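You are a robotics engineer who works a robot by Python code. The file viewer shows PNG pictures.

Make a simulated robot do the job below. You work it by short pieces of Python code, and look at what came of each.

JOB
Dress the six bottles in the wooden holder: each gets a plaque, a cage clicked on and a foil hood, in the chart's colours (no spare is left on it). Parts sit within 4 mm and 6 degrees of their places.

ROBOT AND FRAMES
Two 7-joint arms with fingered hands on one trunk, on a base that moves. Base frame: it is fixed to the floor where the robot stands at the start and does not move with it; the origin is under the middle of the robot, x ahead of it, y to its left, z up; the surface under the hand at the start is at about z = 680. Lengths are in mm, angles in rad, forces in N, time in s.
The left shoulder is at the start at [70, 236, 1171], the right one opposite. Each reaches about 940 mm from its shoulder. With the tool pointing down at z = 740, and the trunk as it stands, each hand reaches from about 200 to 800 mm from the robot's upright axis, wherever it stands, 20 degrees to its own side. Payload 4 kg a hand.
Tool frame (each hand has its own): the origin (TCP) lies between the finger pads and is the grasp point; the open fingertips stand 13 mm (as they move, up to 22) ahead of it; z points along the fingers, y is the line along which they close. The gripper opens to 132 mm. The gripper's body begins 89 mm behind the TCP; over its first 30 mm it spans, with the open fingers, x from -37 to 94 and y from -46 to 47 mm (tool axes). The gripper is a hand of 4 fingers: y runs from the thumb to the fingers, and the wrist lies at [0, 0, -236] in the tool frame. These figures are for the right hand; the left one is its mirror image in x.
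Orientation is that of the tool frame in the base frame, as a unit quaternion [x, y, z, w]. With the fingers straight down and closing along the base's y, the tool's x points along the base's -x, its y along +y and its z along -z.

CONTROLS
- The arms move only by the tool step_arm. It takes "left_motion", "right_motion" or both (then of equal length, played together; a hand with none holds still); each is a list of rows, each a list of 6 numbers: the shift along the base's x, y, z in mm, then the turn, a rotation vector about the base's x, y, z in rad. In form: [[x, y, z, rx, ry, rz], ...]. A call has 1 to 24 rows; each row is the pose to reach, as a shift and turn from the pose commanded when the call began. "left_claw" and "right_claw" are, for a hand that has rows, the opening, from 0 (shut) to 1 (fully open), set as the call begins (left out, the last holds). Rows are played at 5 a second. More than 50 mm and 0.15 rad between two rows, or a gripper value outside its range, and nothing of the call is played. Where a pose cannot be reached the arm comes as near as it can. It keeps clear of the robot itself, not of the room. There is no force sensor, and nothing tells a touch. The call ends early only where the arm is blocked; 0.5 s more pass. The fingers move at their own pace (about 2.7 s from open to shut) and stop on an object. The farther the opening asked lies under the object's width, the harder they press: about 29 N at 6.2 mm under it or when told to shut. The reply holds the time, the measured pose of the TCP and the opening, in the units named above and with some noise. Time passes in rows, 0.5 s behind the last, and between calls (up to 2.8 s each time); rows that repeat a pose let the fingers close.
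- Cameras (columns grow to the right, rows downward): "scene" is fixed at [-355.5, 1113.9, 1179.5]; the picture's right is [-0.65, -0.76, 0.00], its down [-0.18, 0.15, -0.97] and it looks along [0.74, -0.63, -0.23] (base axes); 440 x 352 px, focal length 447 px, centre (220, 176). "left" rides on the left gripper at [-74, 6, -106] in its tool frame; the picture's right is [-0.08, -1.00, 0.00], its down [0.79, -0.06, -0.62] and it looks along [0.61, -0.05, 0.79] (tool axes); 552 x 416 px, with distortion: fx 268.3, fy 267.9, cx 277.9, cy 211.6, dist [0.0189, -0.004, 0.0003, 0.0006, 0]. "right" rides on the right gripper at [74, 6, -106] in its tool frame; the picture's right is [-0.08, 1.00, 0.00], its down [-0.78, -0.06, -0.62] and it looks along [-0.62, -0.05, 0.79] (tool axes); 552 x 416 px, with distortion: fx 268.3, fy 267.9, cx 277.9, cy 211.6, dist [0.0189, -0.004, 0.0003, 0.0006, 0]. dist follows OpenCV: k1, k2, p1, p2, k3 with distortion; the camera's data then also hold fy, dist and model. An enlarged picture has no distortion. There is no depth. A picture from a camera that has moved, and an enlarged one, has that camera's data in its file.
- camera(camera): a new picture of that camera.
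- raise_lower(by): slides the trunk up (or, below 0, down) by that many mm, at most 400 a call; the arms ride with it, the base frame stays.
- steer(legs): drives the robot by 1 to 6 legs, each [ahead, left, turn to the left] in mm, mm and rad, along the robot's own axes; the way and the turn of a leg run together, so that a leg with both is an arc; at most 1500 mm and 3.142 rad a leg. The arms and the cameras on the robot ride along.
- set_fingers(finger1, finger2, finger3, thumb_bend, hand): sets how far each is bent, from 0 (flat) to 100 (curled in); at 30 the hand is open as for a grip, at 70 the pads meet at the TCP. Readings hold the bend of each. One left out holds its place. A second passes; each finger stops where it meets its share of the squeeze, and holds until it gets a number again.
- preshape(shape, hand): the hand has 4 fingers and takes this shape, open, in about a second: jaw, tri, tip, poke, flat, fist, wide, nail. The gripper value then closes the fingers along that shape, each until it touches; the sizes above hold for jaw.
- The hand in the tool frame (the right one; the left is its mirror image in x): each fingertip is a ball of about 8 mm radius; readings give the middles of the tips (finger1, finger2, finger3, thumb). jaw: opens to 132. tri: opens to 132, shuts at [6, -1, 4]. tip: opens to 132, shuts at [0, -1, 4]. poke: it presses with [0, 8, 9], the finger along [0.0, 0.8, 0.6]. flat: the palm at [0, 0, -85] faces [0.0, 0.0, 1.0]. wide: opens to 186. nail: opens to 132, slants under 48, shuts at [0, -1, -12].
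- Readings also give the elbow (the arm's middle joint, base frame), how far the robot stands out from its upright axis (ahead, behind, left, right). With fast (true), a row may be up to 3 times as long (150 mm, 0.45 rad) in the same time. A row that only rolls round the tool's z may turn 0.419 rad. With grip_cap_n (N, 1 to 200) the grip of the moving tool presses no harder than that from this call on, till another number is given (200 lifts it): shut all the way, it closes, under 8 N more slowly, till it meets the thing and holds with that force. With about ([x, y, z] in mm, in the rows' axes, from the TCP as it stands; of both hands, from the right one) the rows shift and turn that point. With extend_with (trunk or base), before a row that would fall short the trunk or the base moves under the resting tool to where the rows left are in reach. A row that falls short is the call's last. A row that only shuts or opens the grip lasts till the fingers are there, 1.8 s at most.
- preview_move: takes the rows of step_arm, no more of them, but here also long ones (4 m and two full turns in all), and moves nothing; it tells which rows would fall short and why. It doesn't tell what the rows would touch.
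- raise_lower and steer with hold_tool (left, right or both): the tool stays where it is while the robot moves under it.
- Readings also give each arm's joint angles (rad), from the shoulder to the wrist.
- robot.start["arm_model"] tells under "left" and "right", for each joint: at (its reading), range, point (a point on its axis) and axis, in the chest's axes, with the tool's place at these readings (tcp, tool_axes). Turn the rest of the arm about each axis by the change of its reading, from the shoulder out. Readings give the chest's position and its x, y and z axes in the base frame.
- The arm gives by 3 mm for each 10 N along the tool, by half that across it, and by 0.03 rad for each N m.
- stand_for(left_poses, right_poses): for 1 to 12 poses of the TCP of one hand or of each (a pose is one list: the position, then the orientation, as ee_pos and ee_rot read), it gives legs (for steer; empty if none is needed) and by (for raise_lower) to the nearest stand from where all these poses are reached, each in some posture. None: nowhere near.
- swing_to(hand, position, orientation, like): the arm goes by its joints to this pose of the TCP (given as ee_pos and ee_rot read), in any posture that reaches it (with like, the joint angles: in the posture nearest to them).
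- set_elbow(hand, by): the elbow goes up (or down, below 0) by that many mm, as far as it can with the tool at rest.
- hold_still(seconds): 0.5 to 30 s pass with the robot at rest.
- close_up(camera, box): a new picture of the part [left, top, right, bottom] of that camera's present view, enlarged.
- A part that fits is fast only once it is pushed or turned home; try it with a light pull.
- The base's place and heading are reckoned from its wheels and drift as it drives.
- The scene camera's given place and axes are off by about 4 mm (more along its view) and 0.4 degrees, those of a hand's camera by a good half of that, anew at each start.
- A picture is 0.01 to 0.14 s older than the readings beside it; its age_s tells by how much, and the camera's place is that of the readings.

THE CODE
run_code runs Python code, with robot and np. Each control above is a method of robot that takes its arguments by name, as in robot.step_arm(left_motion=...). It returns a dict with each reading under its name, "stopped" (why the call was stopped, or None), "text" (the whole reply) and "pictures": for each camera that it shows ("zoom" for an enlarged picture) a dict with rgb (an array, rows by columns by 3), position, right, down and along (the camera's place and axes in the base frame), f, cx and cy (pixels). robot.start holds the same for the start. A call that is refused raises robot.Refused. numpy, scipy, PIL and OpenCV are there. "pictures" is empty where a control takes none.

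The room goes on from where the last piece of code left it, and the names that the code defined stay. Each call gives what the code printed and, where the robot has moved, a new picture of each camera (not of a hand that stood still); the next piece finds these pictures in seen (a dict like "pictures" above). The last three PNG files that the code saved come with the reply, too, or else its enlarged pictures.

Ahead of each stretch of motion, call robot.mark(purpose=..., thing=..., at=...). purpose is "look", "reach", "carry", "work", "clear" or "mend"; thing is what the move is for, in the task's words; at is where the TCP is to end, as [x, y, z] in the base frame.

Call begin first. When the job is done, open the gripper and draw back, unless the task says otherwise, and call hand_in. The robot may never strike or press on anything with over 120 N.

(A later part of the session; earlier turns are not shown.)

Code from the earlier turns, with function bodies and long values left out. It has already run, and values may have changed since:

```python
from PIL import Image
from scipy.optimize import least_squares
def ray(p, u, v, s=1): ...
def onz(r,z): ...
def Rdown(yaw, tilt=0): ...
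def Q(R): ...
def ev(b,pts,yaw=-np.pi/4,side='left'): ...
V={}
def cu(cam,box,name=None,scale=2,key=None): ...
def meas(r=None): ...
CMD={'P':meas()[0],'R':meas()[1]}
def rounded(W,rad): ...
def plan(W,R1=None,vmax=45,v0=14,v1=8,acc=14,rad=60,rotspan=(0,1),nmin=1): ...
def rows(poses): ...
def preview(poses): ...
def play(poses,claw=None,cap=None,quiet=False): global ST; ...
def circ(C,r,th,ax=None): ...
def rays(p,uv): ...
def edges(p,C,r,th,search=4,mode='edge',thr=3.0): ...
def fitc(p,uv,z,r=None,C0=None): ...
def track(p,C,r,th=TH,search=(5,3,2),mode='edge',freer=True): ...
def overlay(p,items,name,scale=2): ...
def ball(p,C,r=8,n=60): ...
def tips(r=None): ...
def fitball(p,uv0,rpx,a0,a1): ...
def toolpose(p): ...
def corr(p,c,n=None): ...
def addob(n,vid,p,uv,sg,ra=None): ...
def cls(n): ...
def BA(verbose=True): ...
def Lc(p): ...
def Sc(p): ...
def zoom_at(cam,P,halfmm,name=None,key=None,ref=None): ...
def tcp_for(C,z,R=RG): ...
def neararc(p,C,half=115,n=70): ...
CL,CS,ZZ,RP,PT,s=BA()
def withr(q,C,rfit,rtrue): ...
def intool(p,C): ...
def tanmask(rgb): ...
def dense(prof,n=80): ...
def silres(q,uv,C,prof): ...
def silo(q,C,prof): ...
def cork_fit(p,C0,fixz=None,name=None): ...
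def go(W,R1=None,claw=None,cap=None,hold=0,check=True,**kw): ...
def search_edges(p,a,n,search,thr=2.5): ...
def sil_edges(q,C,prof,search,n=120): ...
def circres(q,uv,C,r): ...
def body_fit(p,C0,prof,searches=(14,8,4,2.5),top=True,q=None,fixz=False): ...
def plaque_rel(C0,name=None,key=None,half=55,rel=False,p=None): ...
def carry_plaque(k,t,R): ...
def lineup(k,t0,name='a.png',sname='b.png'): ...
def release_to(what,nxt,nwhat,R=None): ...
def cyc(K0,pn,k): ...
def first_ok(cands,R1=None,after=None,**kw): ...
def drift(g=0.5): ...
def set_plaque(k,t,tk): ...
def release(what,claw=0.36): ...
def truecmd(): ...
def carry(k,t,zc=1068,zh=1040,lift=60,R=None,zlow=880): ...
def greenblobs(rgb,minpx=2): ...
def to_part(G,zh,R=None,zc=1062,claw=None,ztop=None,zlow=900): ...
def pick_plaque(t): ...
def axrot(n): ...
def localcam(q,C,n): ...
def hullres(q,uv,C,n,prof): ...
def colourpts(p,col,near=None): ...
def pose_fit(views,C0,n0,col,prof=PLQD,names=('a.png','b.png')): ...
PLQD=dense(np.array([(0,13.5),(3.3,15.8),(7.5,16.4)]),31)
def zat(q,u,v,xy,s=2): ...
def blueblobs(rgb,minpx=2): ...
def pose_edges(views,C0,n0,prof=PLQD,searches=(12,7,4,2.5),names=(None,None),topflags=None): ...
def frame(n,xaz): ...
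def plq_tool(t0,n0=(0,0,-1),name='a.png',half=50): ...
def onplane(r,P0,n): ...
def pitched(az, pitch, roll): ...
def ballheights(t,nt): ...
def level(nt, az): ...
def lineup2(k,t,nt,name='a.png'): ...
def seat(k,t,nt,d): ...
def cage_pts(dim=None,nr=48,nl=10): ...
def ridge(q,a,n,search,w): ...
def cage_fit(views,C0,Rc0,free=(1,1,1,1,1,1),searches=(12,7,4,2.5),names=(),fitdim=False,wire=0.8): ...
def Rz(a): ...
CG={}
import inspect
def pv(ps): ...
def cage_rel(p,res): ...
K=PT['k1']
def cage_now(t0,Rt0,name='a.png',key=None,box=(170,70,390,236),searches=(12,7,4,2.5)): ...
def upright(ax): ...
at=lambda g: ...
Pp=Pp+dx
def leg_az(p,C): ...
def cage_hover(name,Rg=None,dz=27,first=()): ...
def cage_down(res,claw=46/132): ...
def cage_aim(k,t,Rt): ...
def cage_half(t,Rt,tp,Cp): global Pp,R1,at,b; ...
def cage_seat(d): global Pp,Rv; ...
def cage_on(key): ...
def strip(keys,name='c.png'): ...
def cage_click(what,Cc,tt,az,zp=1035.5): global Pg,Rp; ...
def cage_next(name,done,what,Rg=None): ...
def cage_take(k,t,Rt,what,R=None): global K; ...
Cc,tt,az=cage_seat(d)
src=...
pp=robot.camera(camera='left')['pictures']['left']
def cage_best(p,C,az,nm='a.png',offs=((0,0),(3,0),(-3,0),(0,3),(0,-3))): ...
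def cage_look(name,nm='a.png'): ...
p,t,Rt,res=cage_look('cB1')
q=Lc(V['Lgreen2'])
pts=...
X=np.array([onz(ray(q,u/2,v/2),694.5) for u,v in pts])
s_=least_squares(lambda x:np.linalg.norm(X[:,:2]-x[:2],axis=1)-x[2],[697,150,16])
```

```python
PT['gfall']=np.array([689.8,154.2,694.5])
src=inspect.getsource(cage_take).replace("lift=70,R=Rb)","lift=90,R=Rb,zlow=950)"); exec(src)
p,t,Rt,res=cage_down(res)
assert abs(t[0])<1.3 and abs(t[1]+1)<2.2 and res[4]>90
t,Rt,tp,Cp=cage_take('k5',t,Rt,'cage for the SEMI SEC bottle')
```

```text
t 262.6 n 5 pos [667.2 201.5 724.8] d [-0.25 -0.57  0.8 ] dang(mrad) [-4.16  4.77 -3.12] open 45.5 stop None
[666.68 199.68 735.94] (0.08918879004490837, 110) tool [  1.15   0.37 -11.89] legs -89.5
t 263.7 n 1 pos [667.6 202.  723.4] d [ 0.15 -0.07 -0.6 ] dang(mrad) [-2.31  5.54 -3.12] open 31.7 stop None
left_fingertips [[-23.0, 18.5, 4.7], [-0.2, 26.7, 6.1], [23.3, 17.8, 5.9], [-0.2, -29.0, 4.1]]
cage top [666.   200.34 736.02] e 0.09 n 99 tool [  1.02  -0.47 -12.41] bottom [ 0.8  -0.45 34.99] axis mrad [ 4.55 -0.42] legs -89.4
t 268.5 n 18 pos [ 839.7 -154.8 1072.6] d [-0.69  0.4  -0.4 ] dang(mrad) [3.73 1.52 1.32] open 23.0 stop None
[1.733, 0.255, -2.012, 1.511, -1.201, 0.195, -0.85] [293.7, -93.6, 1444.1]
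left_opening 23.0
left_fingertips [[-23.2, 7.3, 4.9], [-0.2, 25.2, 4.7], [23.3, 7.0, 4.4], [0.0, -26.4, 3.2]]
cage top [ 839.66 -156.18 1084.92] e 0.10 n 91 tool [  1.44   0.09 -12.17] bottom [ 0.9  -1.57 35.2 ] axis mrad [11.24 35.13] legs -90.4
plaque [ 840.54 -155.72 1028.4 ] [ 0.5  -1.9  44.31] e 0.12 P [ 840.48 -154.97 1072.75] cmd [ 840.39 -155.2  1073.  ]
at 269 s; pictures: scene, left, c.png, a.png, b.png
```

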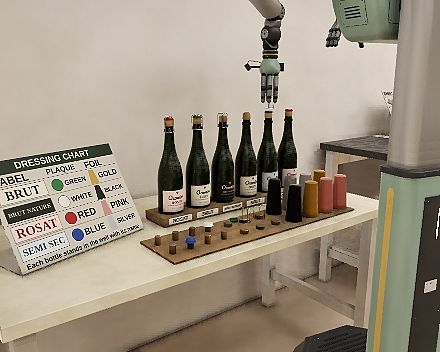

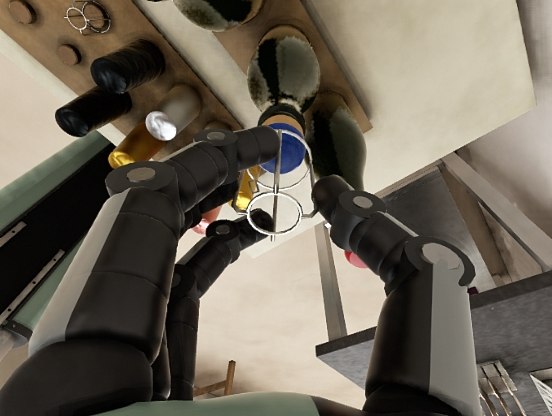

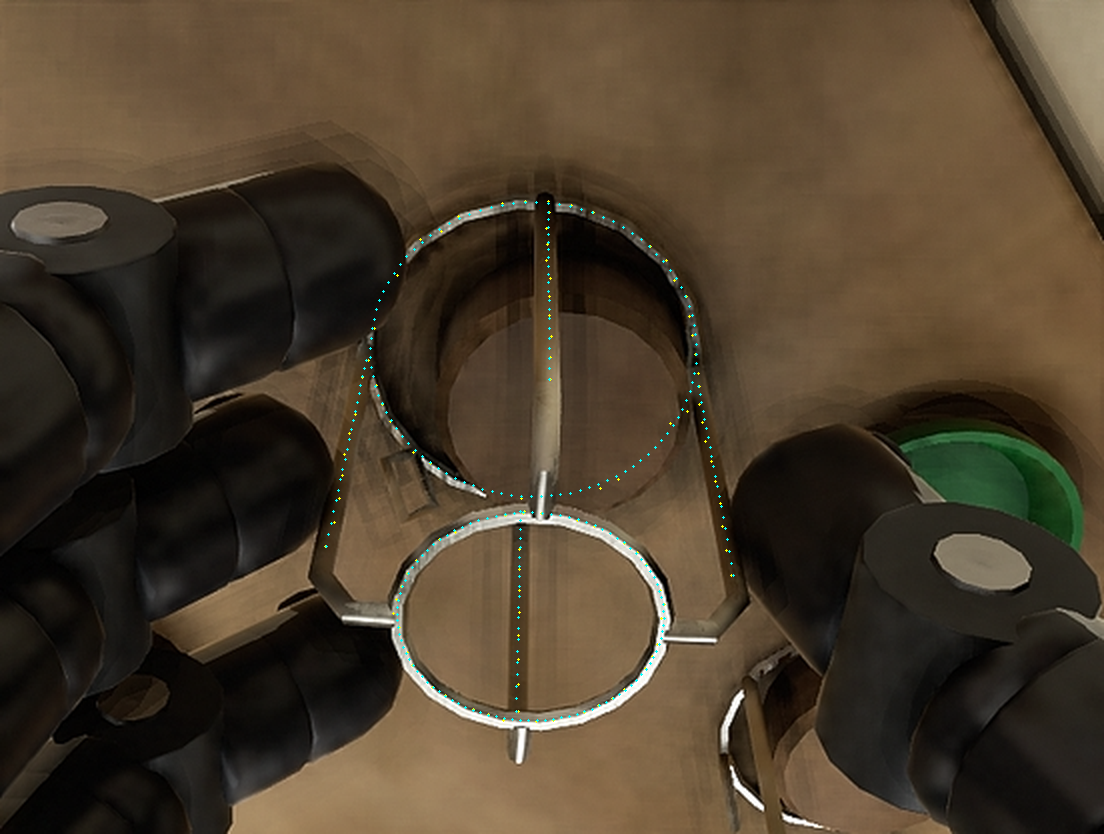

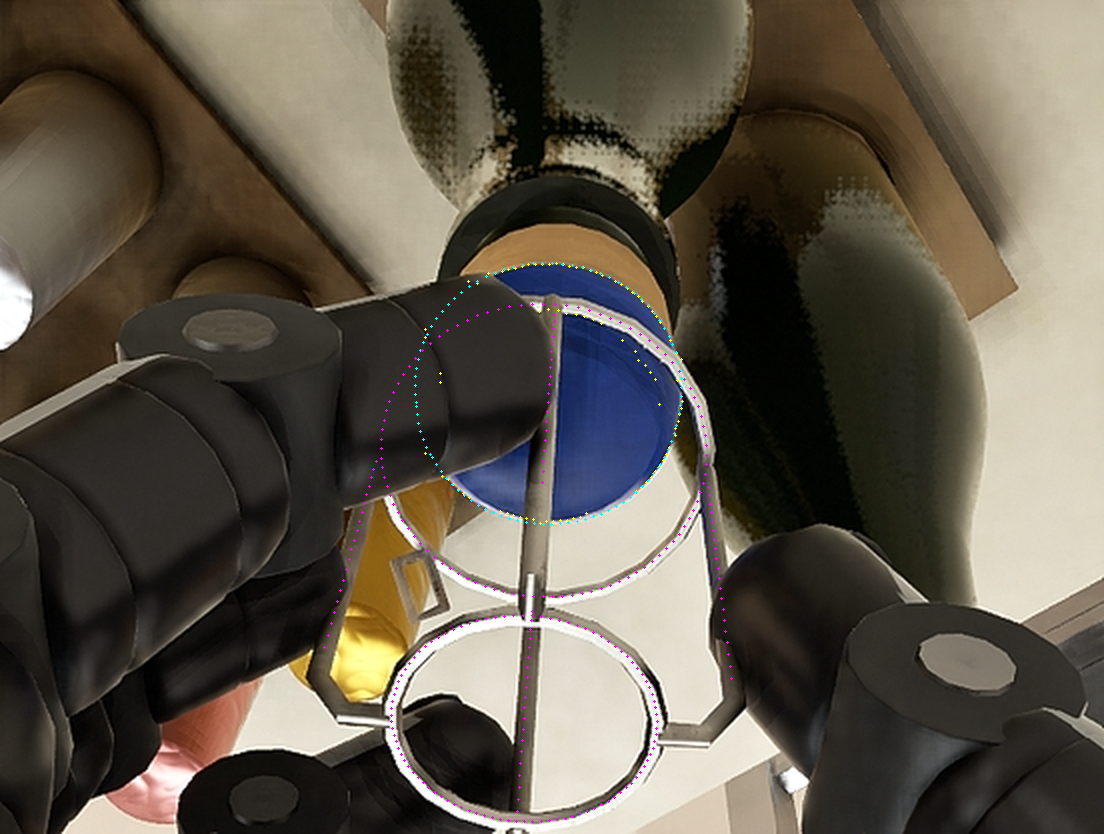

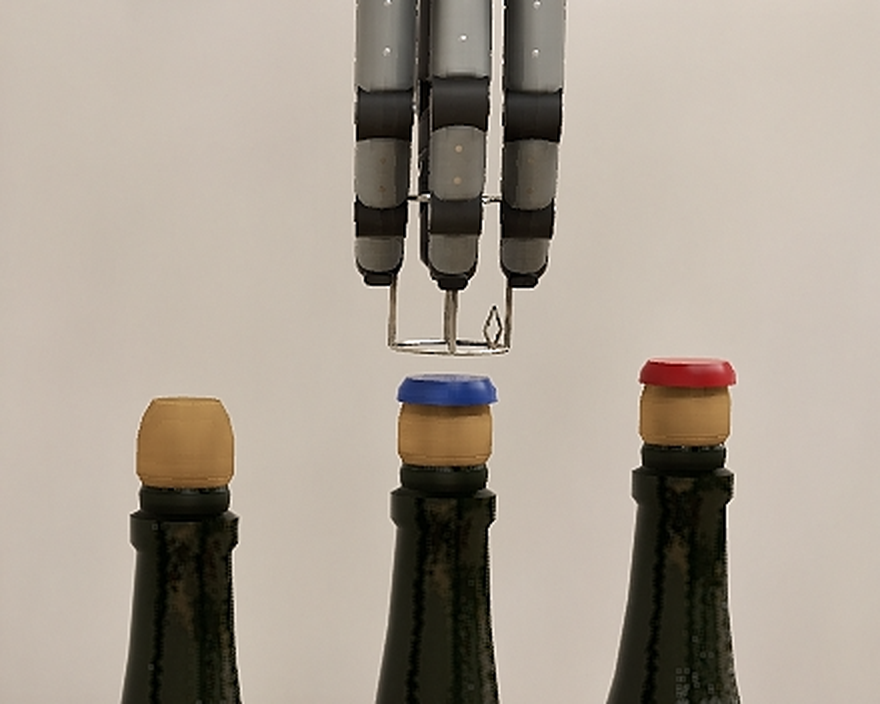

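```python
dd=np.array([-1.0,0,0])
d=cage_half(t,Rt,tp+dd,Cp+CMD['R']@dd)
print(d)
```

```text
t 270.3 n 7 pos [ 842.2 -153.5 1040.4] d [ 0.27  0.46 -1.29] dang(mrad) [3.61 1.58 1.44] open 23.0 stop None
plaque [ 840.19 -155.52 1028.4 ] [ 0.2  -0.24 11.98] e 0.11 off the cage axis (tool) [-0.96  0.52  0.  ] P [ 840.55 -155.45 1040.38] cmd [ 841.93 -153.96 1041.69]
[-0.96  0.52  0.  ]
at 270 s; pictures: scene, left, a.png, b.png
```

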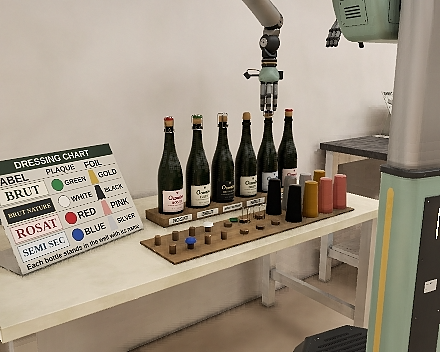

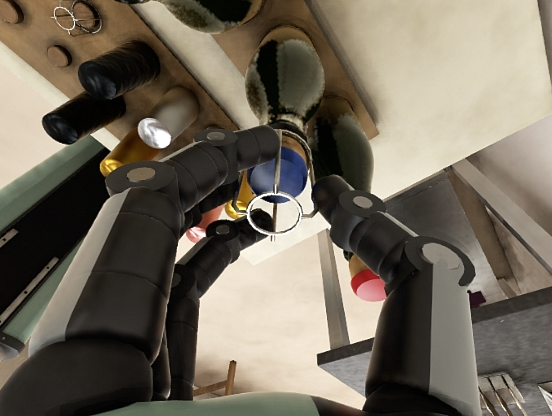

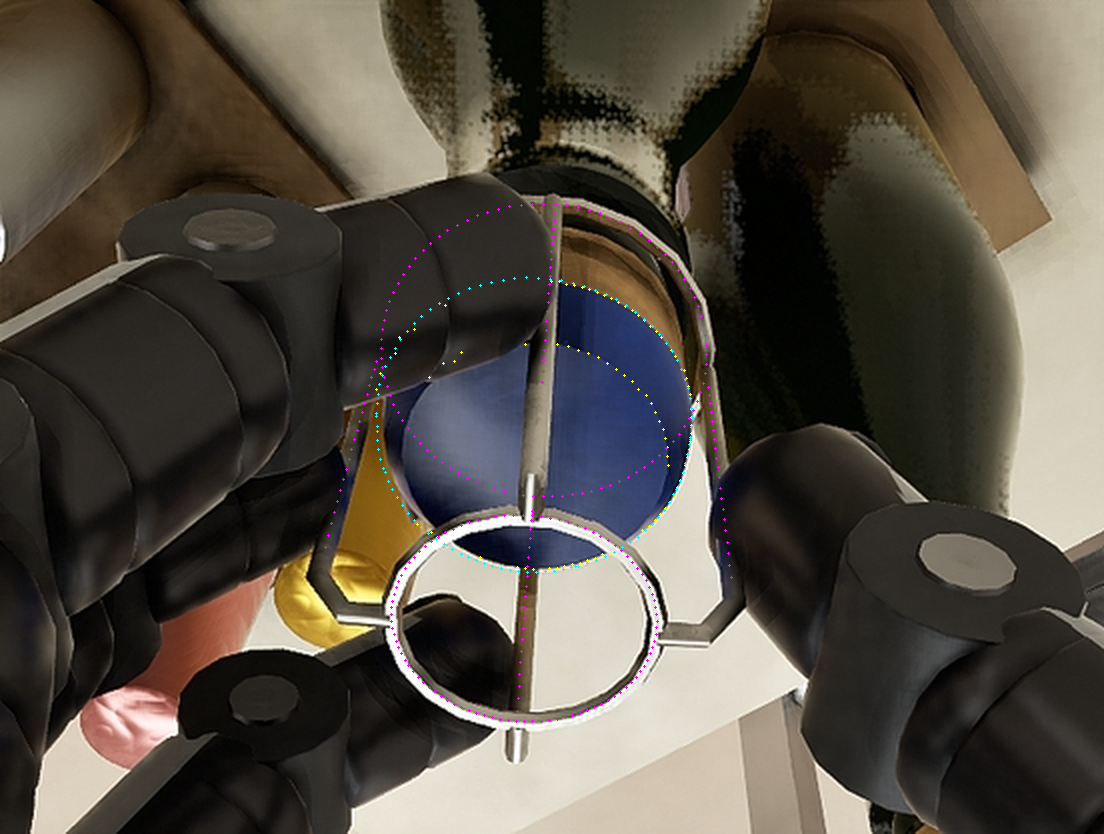

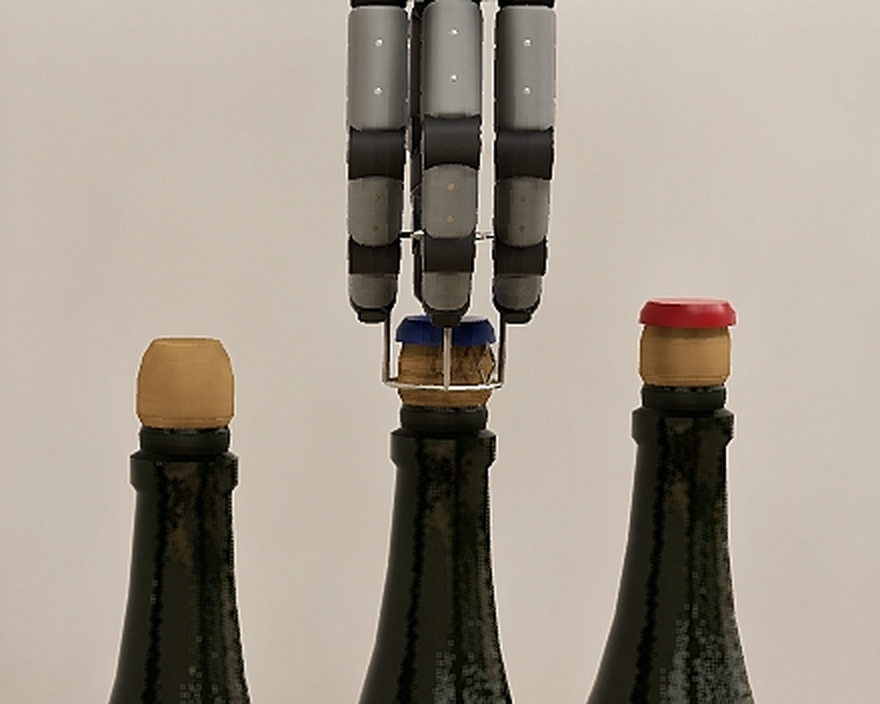

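```python
Cc,tt,az=cage_seat(np.array([-0.6,0.2,0])); strip(['Shalf','S0','S1'])
```

```text
t 271.8 n 5 pos [ 843.1 -153.2 1018.6] d [ 0.98  0.36 -0.59] dang(mrad) [ 3.25 -2.88 -1.21] open 23.0 stop None
t 273.5 n 1 pos [ 842.8 -153.  1018.8] d [ 0.68  0.56 -0.39] dang(mrad) [ 4.38 -0.27  1.41] open 47.5 stop None
left_fingertips [[-22.7, 29.5, 5.2], [0.0, 31.8, 5.7], [23.2, 31.1, 4.9], [-0.3, -35.0, 4.9]]
t 274.7 n 4 pos [ 840.7 -153.7 1050.7] d [-0.04  0.32 -0.3 ] dang(mrad) [ 2.62 -1.07  0.52] open 45.6 stop None
cage on the bottle [ 838.7  -159.15 1026.43] (0.15913580090766172, 67) axis [ -0.74 -16.7 ] legs -38.5 31.70701810359891 hand -134.64024433069673 tool [ 4.23 -3.3  25.14] P [ 839.31 -153.93 1051.6 ] cmd [ 840.74 -154.02 1051.  ]
at 275 s; pictures: scene, left, a.png, c.png
```

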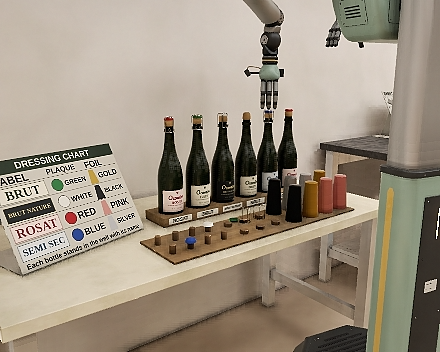

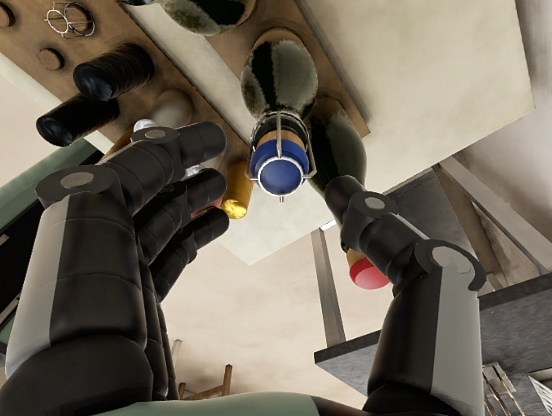

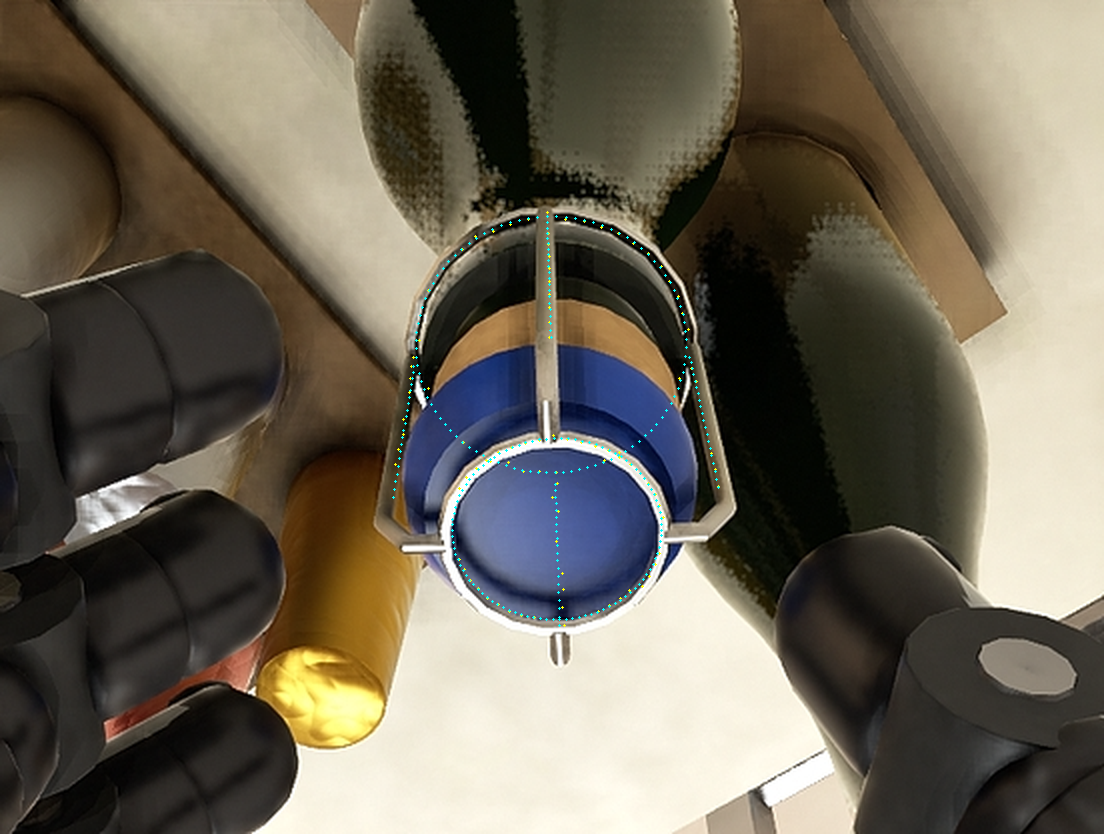

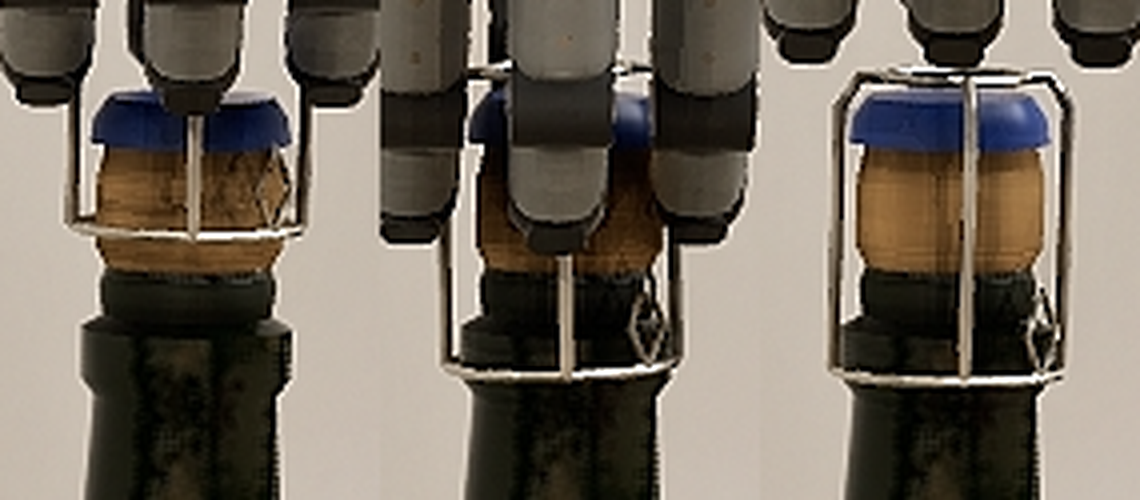

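```python
def cage_on(key):
    p=cu('left',(170,70,390,236),None); s=zoom_at('scene',K+[0,0,-10],45,None,key=key)
    az0=np.degrees(np.arctan2(CMD['R'][1,0],CMD['R'][0,0])); best=None
    for o in ((0,0),(2,0),(-2,0),(0,2),(0,-2)):
        C=np.r_[Pp[:2]+o,1030.8]; res=cage_fit([Lc(p)],C,Rz(np.radians(az0)),free=(1,1,0,0,0,0),searches=(10,6,4))
        az,sc=leg_az(p,res[0]); res=cage_fit([Lc(p)],res[0],Rz(np.radians(az)),free=(1,1,0,1,1,1),searches=(5,3,2.5))
        if best is None or res[4]>best[4]: best=res
    res=cage_fit([Lc(p)],best[0],best[1],free=(1,1,0,1,1,1),searches=(2.5,),names=['b.png']); az,sc=leg_az(p,res[0])
    t,Rt=cage_rel(p,res); print('cage on the bottle',res[0],res[3:],'axis',res[1][:2,2]*1000,'legs',az,sc,'hand',az0,'tool',t,'P',toolpose(p)[0],'cmd',CMD['P'])
    return res[0],t,az
Cc,tt,az=cage_on('S1')
assert np.hypot(tt[0],tt[1]+1)<3.5 and abs(az+40)<5
cage_click('the SEMI SEC bottle',Cc,tt,az)
```

```text
cage on the bottle [ 839.89 -157.39 1030.8 ] (0.13968756440693453, 70) axis [-10.01  -4.89] legs -36.5 82.39905548485214 hand -134.64024433069673 tool [ 2.13 -2.9  20.78] P [ 839.31 -153.93 1051.6 ] cmd [ 840.74 -154.02 1051.  ]
t 277.2 n 10 pos [ 843.5 -159.8 1043.4] d [ 3.62 -3.02  7.9 ] dang(mrad) [ -3.52 -12.31   0.52] open 5.0 stop None
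left_fingertips [[-23.6, 6.1, 3.9], [-0.2, 10.6, 5.0], [23.0, 9.3, 6.0], [0.2, -9.1, 2.4]]
t 278.1 n 2 pos [ 840.2 -157.4 1048.4] d [ 0.32 -0.62  0.4 ] dang(mrad) [ 3.69  1.54 -1.33] open 1.3 stop None
t 279.9 n 7 pos [ 841.9 -157.3 1016.6] d [ 2.11 -0.41 -0.4 ] dang(mrad) [ 6.28 -3.56 -1.98] open 44.3 stop None
t 281.2 n 1 pos [ 842.4 -157.8 1016.5] d [ 2.61 -0.91 -0.5 ] dang(mrad) [ 3.59 -2.67 -0.19] open 32.1 stop None
left_fingertips [[-22.5, 21.1, 4.3], [-0.2, 27.0, 4.5], [23.3, 21.1, 4.4], [0.1, -24.6, 3.1]]
t 282.1 n 2 pos [ 840.7 -157.6 1021.1] d [ 0.91 -0.71 -0.9 ] dang(mrad) [ 4.47  0.01 -0.19] open 31.5 stop None
left_fingertips [[-23.5, 19.8, 3.2], [-0.2, 28.9, 5.9], [23.3, 21.1, 4.4], [0.1, -24.6, 3.1]]
[ 840.49 -157.75 1020.5 ] [ 839.79 -156.89 1022.  ]
at 282 s; pictures: scene, left, b.png, a.png, c.png
```

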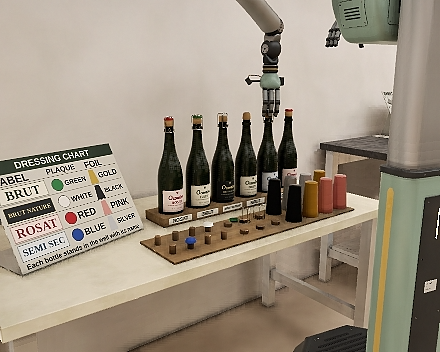

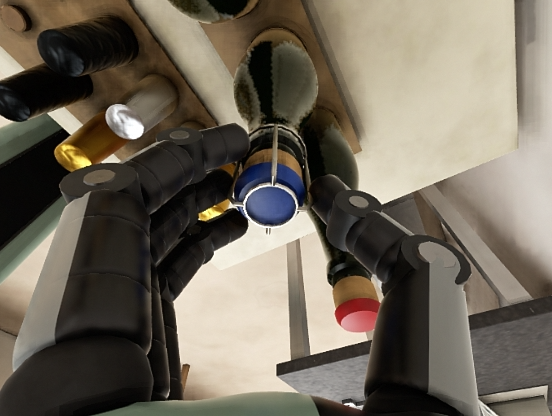

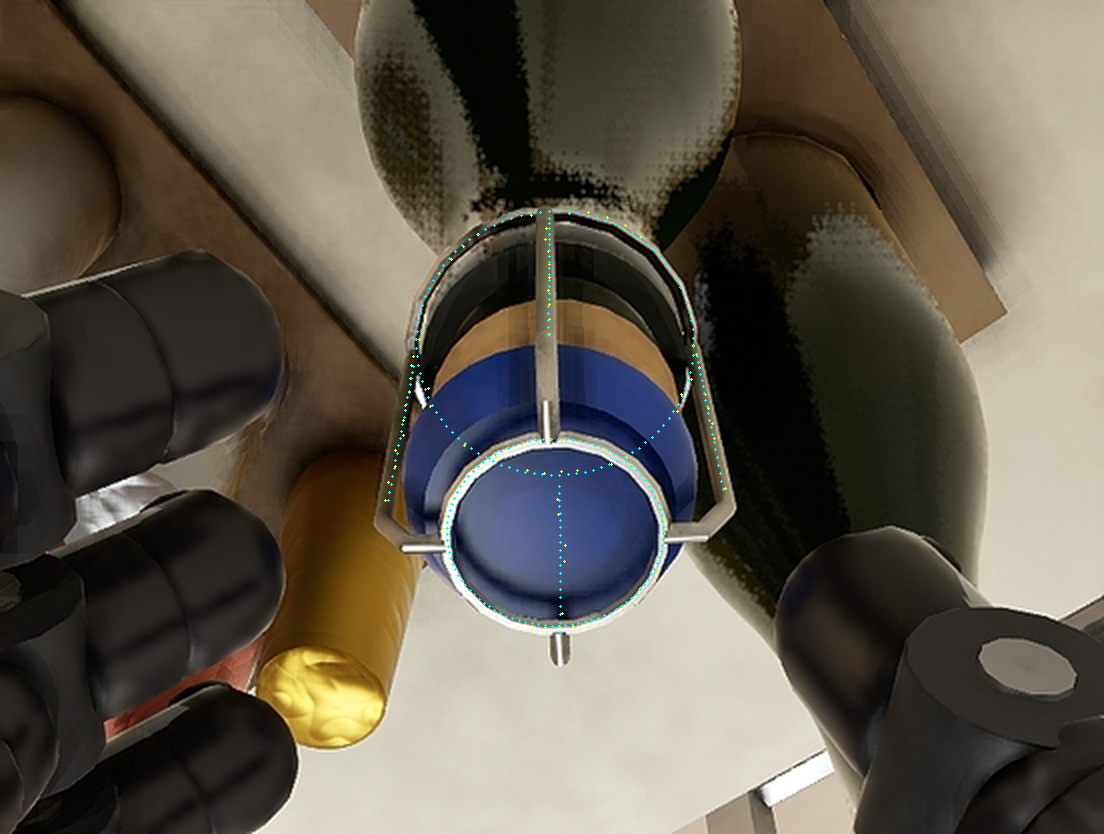

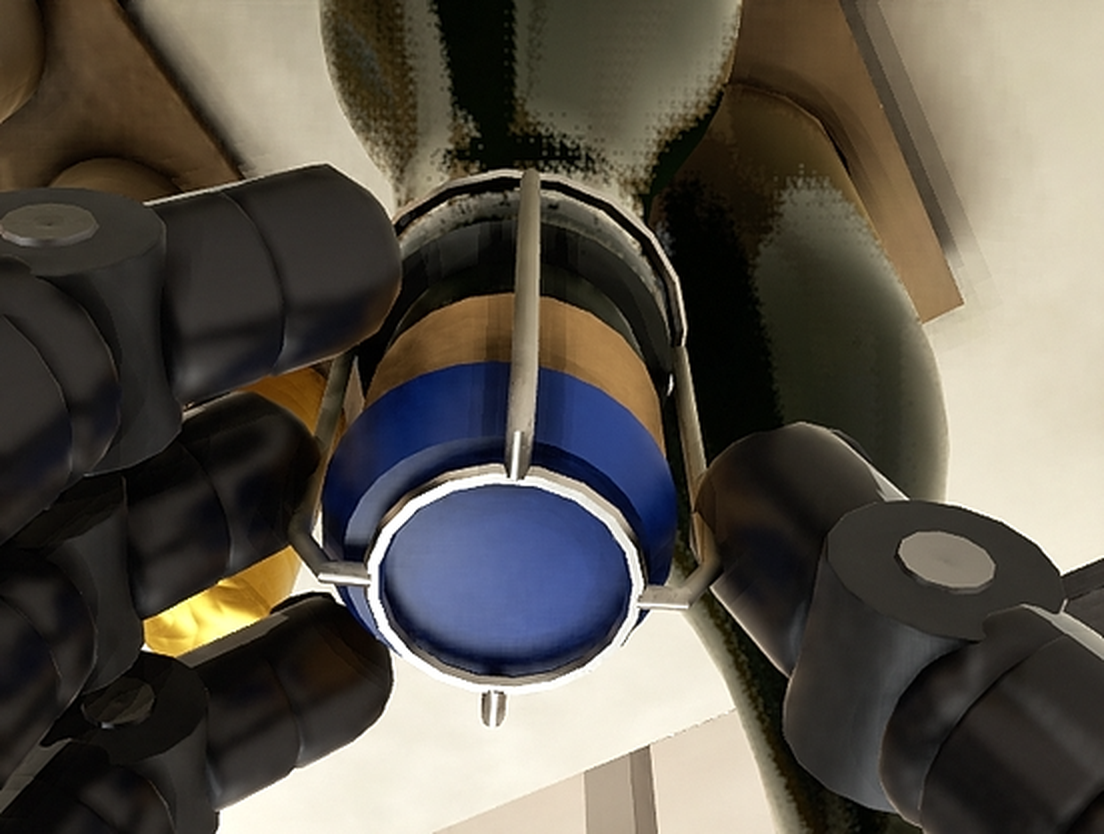

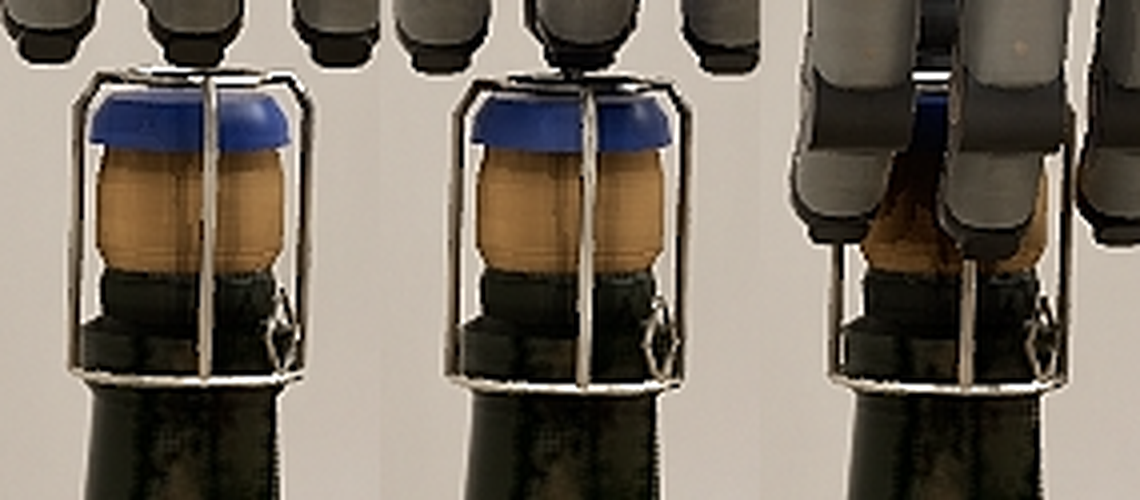

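```python
p,t,Rt,res=cage_next('cB2','the SEMI SEC bottle','the right ROSAT bottle',Rdown(np.radians(-67.5)))
pp=robot.camera(camera='left')['pictures']['left']; V['LB2full']=pp
Image.fromarray(pp['rgb']).resize((1104,832),Image.LANCZOS).save('b.png')
```

```text
t 283.6 n 1 pos [ 839.8 -157.2 1020.1] d [ 0.01 -0.31 -0.9 ] dang(mrad) [ 3.59 -2.67 -0.19] open 52.3 stop None
t 287.8 n 16 pos [662.6 132.3 762.1] d [-0.48  3.18 -0.4 ] dang(mrad) [ 2.22  3.33 -1.24] open 52.3 stop None
[0.981, 0.888, -2.135, 1.702, -0.557, -0.471, -0.267] [293.3, -92.4, 1443.3]
[664.3  126.87 736.41] (0.08593874306604973, 95) az -66.0 (np.float64(-71.5), np.float64(200.11191943649607)) tool [ 4.32 -0.97 26.68] legs in tool -1.4 P [661.84 130.48 763.1 ] cmd [663.08 129.12 762.5 ]
at 288 s; pictures: scene, left, a.png, b.png
```

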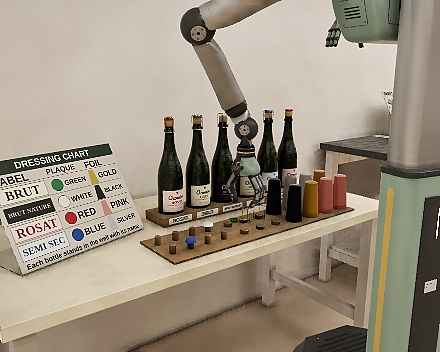

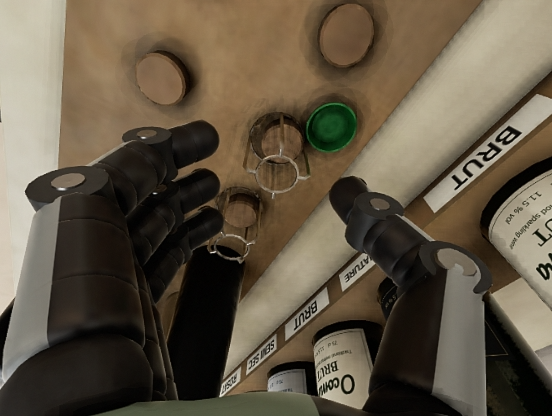

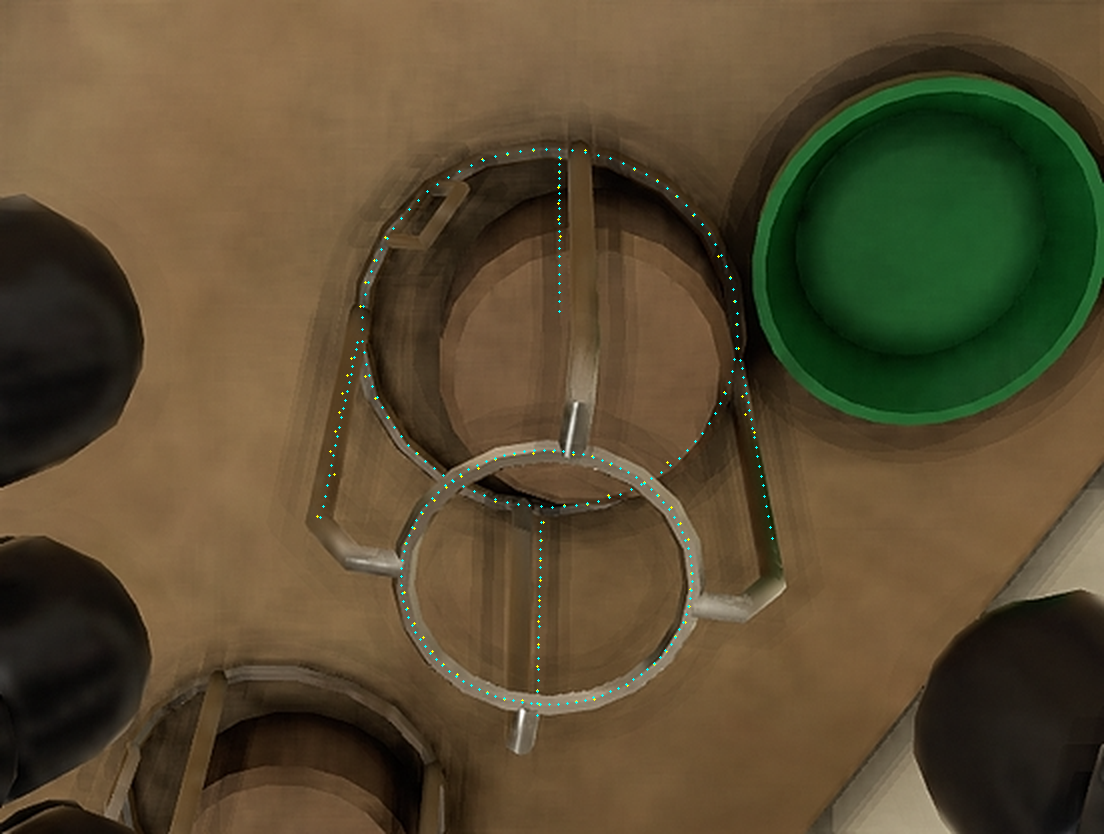

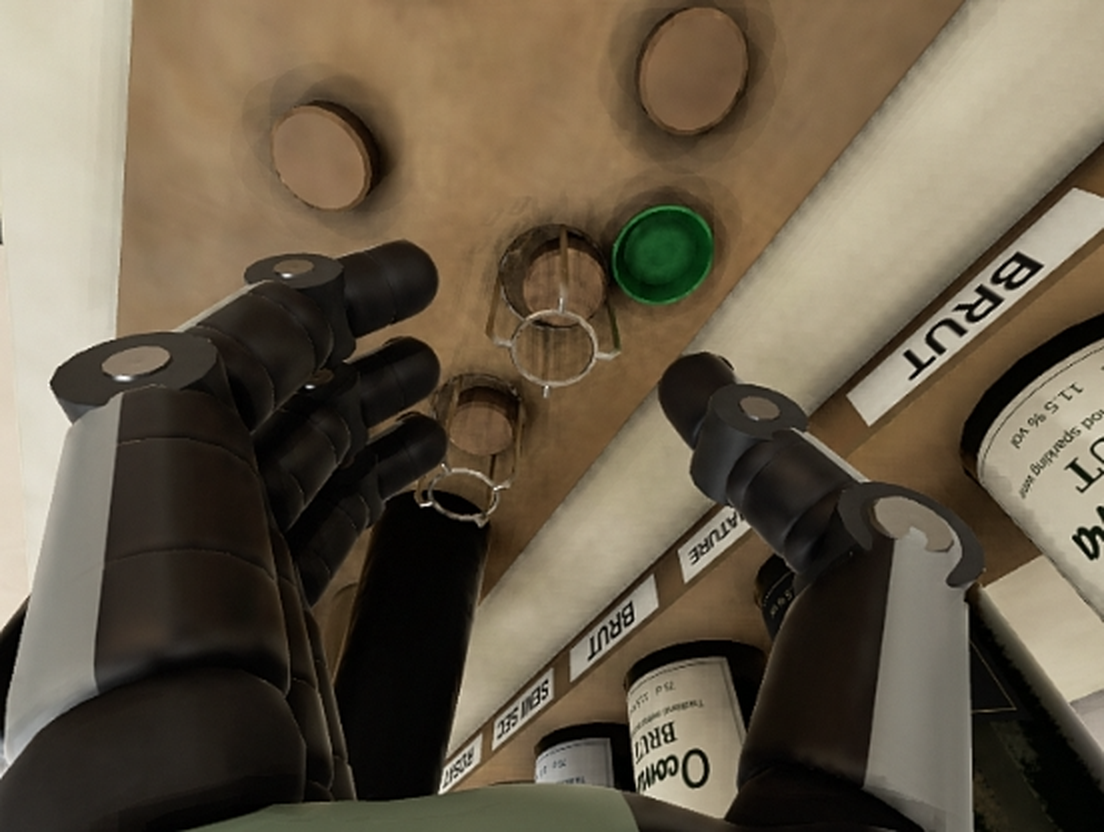

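```python
res=cage_fit([Lc(p)],res[0],Rz(np.radians(-72.3)),free=(1,1,1,0,0,1),searches=(5,3,2.5)); print(res[0],res[3:],np.degrees(np.arctan2(res[1][1,0],res[1][0,0])))
p,t,Rt,res=cage_down(res)
assert abs(t[0])<1.3 and abs(t[1]+1)<2.2 and res[4]>85
t,Rt,tp,Cp=cage_take('k6',t,Rt,'cage for the right ROSAT bottle',R=Rdown(np.radians(-110)))
```

```text
[664.37 126.91 736.46] (0.08602145869016149, 108) -71.9021547067428
t 289.2 n 5 pos [662.8 125.4 724.3] d [-0.62 -1.2   0.3 ] dang(mrad) [1.9  6.03 0.72] open 46.8 stop None
[665.86 127.58 736.15] (0.07953501191176851, 107) tool [ -1.1   -2.99 -10.79] legs 0.6
t 290.5 n 1 pos [662.7 125.6 724.4] d [-0.72 -1.    0.4 ] dang(mrad) [1.9  6.03 0.72] open 32.2 stop None
left_fingertips [[-22.9, 15.9, 4.8], [-0.3, 25.5, 5.0], [22.7, 14.8, 5.0], [0.1, -30.8, 2.2]]
cage top [664.47 127.85 736.55] e 0.07 n 109 tool [ -1.56  -1.73 -11.08] bottom [-1.14 -2.61 36.31] axis mrad [-8.81 18.52] legs 1.8
t 295.5 n 19 pos [ 835.5 -269.2 1072.1] d [ 0.29  1.36 -0.9 ] dang(mrad) [ 0.65 -3.15  3.63] open 0.0 stop None
[1.702, -0.075, -2.025, 1.152, -1.203, 0.321, -0.419] [294.4, -93.7, 1443.6]
left_opening 0.0
left_fingertips [[-22.9, -0.8, 3.4], [0.4, 5.8, 6.2], [23.1, 0.1, 4.3], [-0.4, -7.0, 3.1]]
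cage top [ 832.7  -273.56 1076.31] e 0.16 n 48 tool [ 3.64  0.28 -3.08] bottom [ 3.74 -3.81 44.15] axis mrad [-2.12 86.43] legs -4.4
plaque [ 836.46 -268.76 1028.4 ] [-1.99 -2.79 44.79] e 0.06 P [ 834.13 -270.2  1073.24] cmd [ 835.21 -270.56 1073.  ]
at 296 s; pictures: scene, left, c.png, a.png, b.png
```

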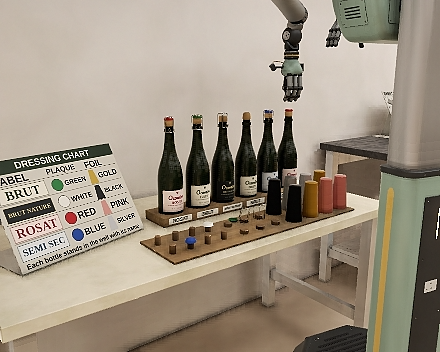

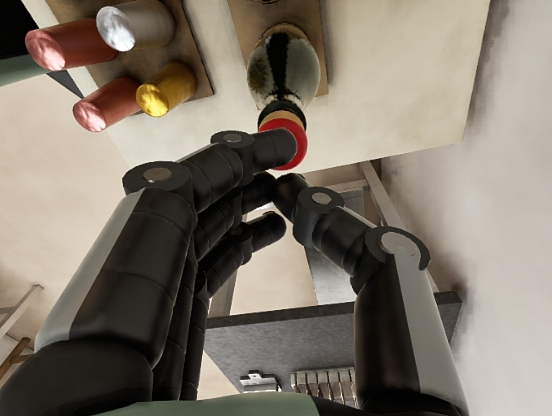

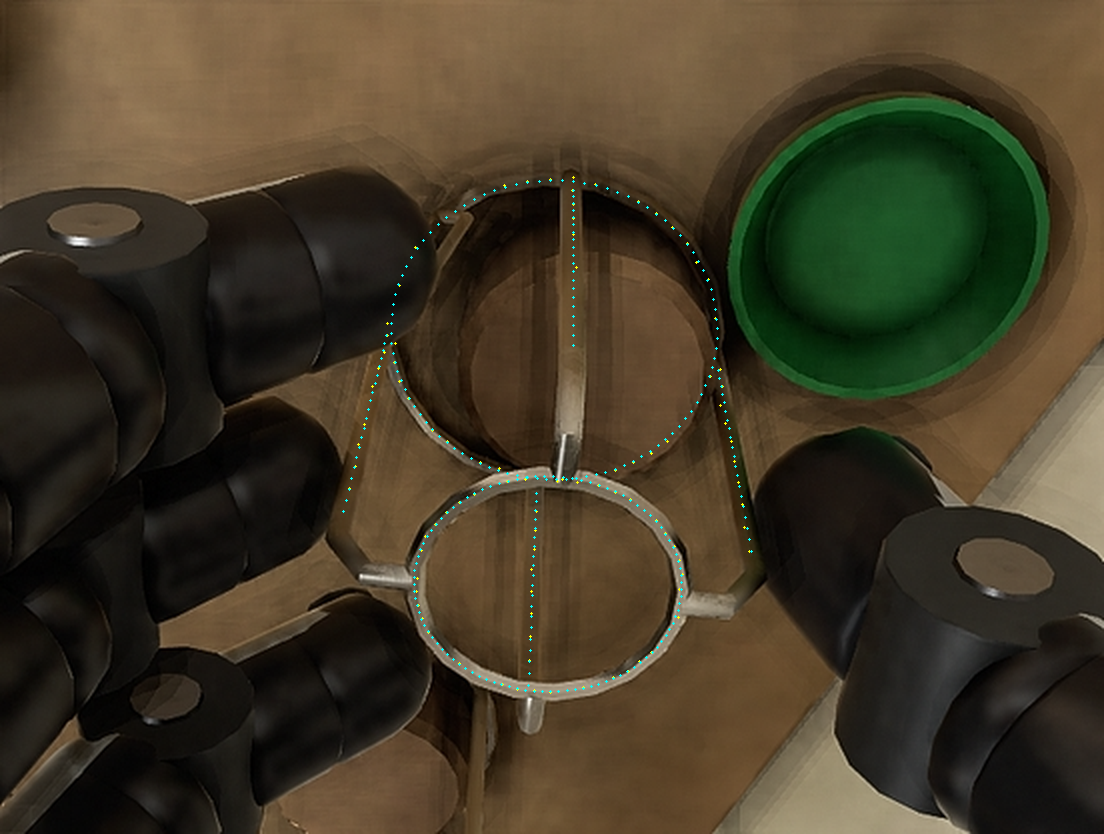

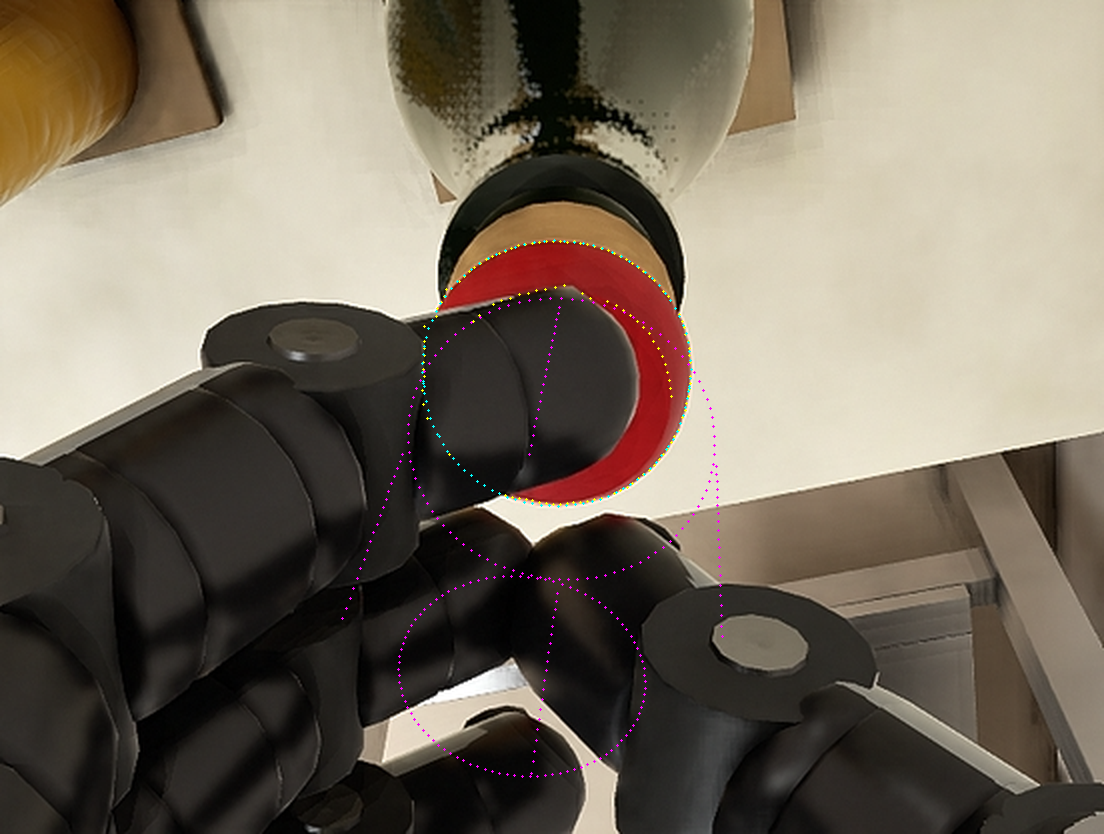

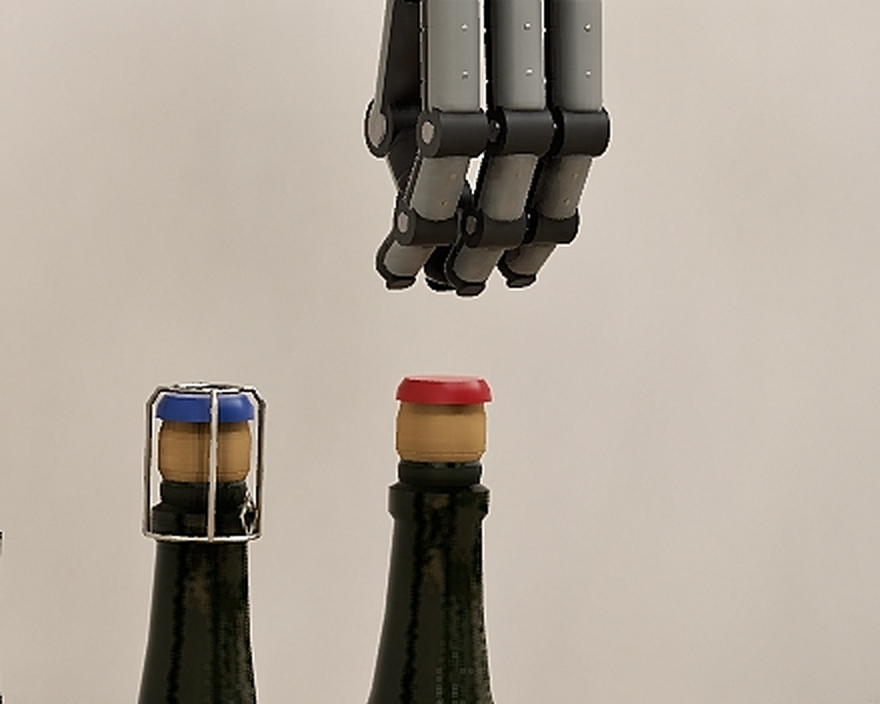

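```python
base=robot.camera(camera='scene')['pictures']['scene']
Image.fromarray(base['rgb']).resize((1320,1056),Image.LANCZOS).save('a.png')
z=zoom_at('scene',[680,90,720],130,'b.png',ref=base,key='Sdrop')
pr=robot.camera(camera='right')['pictures']['right']; Image.fromarray(pr['rgb']).resize((1104,832),Image.LANCZOS).save('c.png')
```

```text
at 296 s; pictures: a.png, b.png, c.png
```

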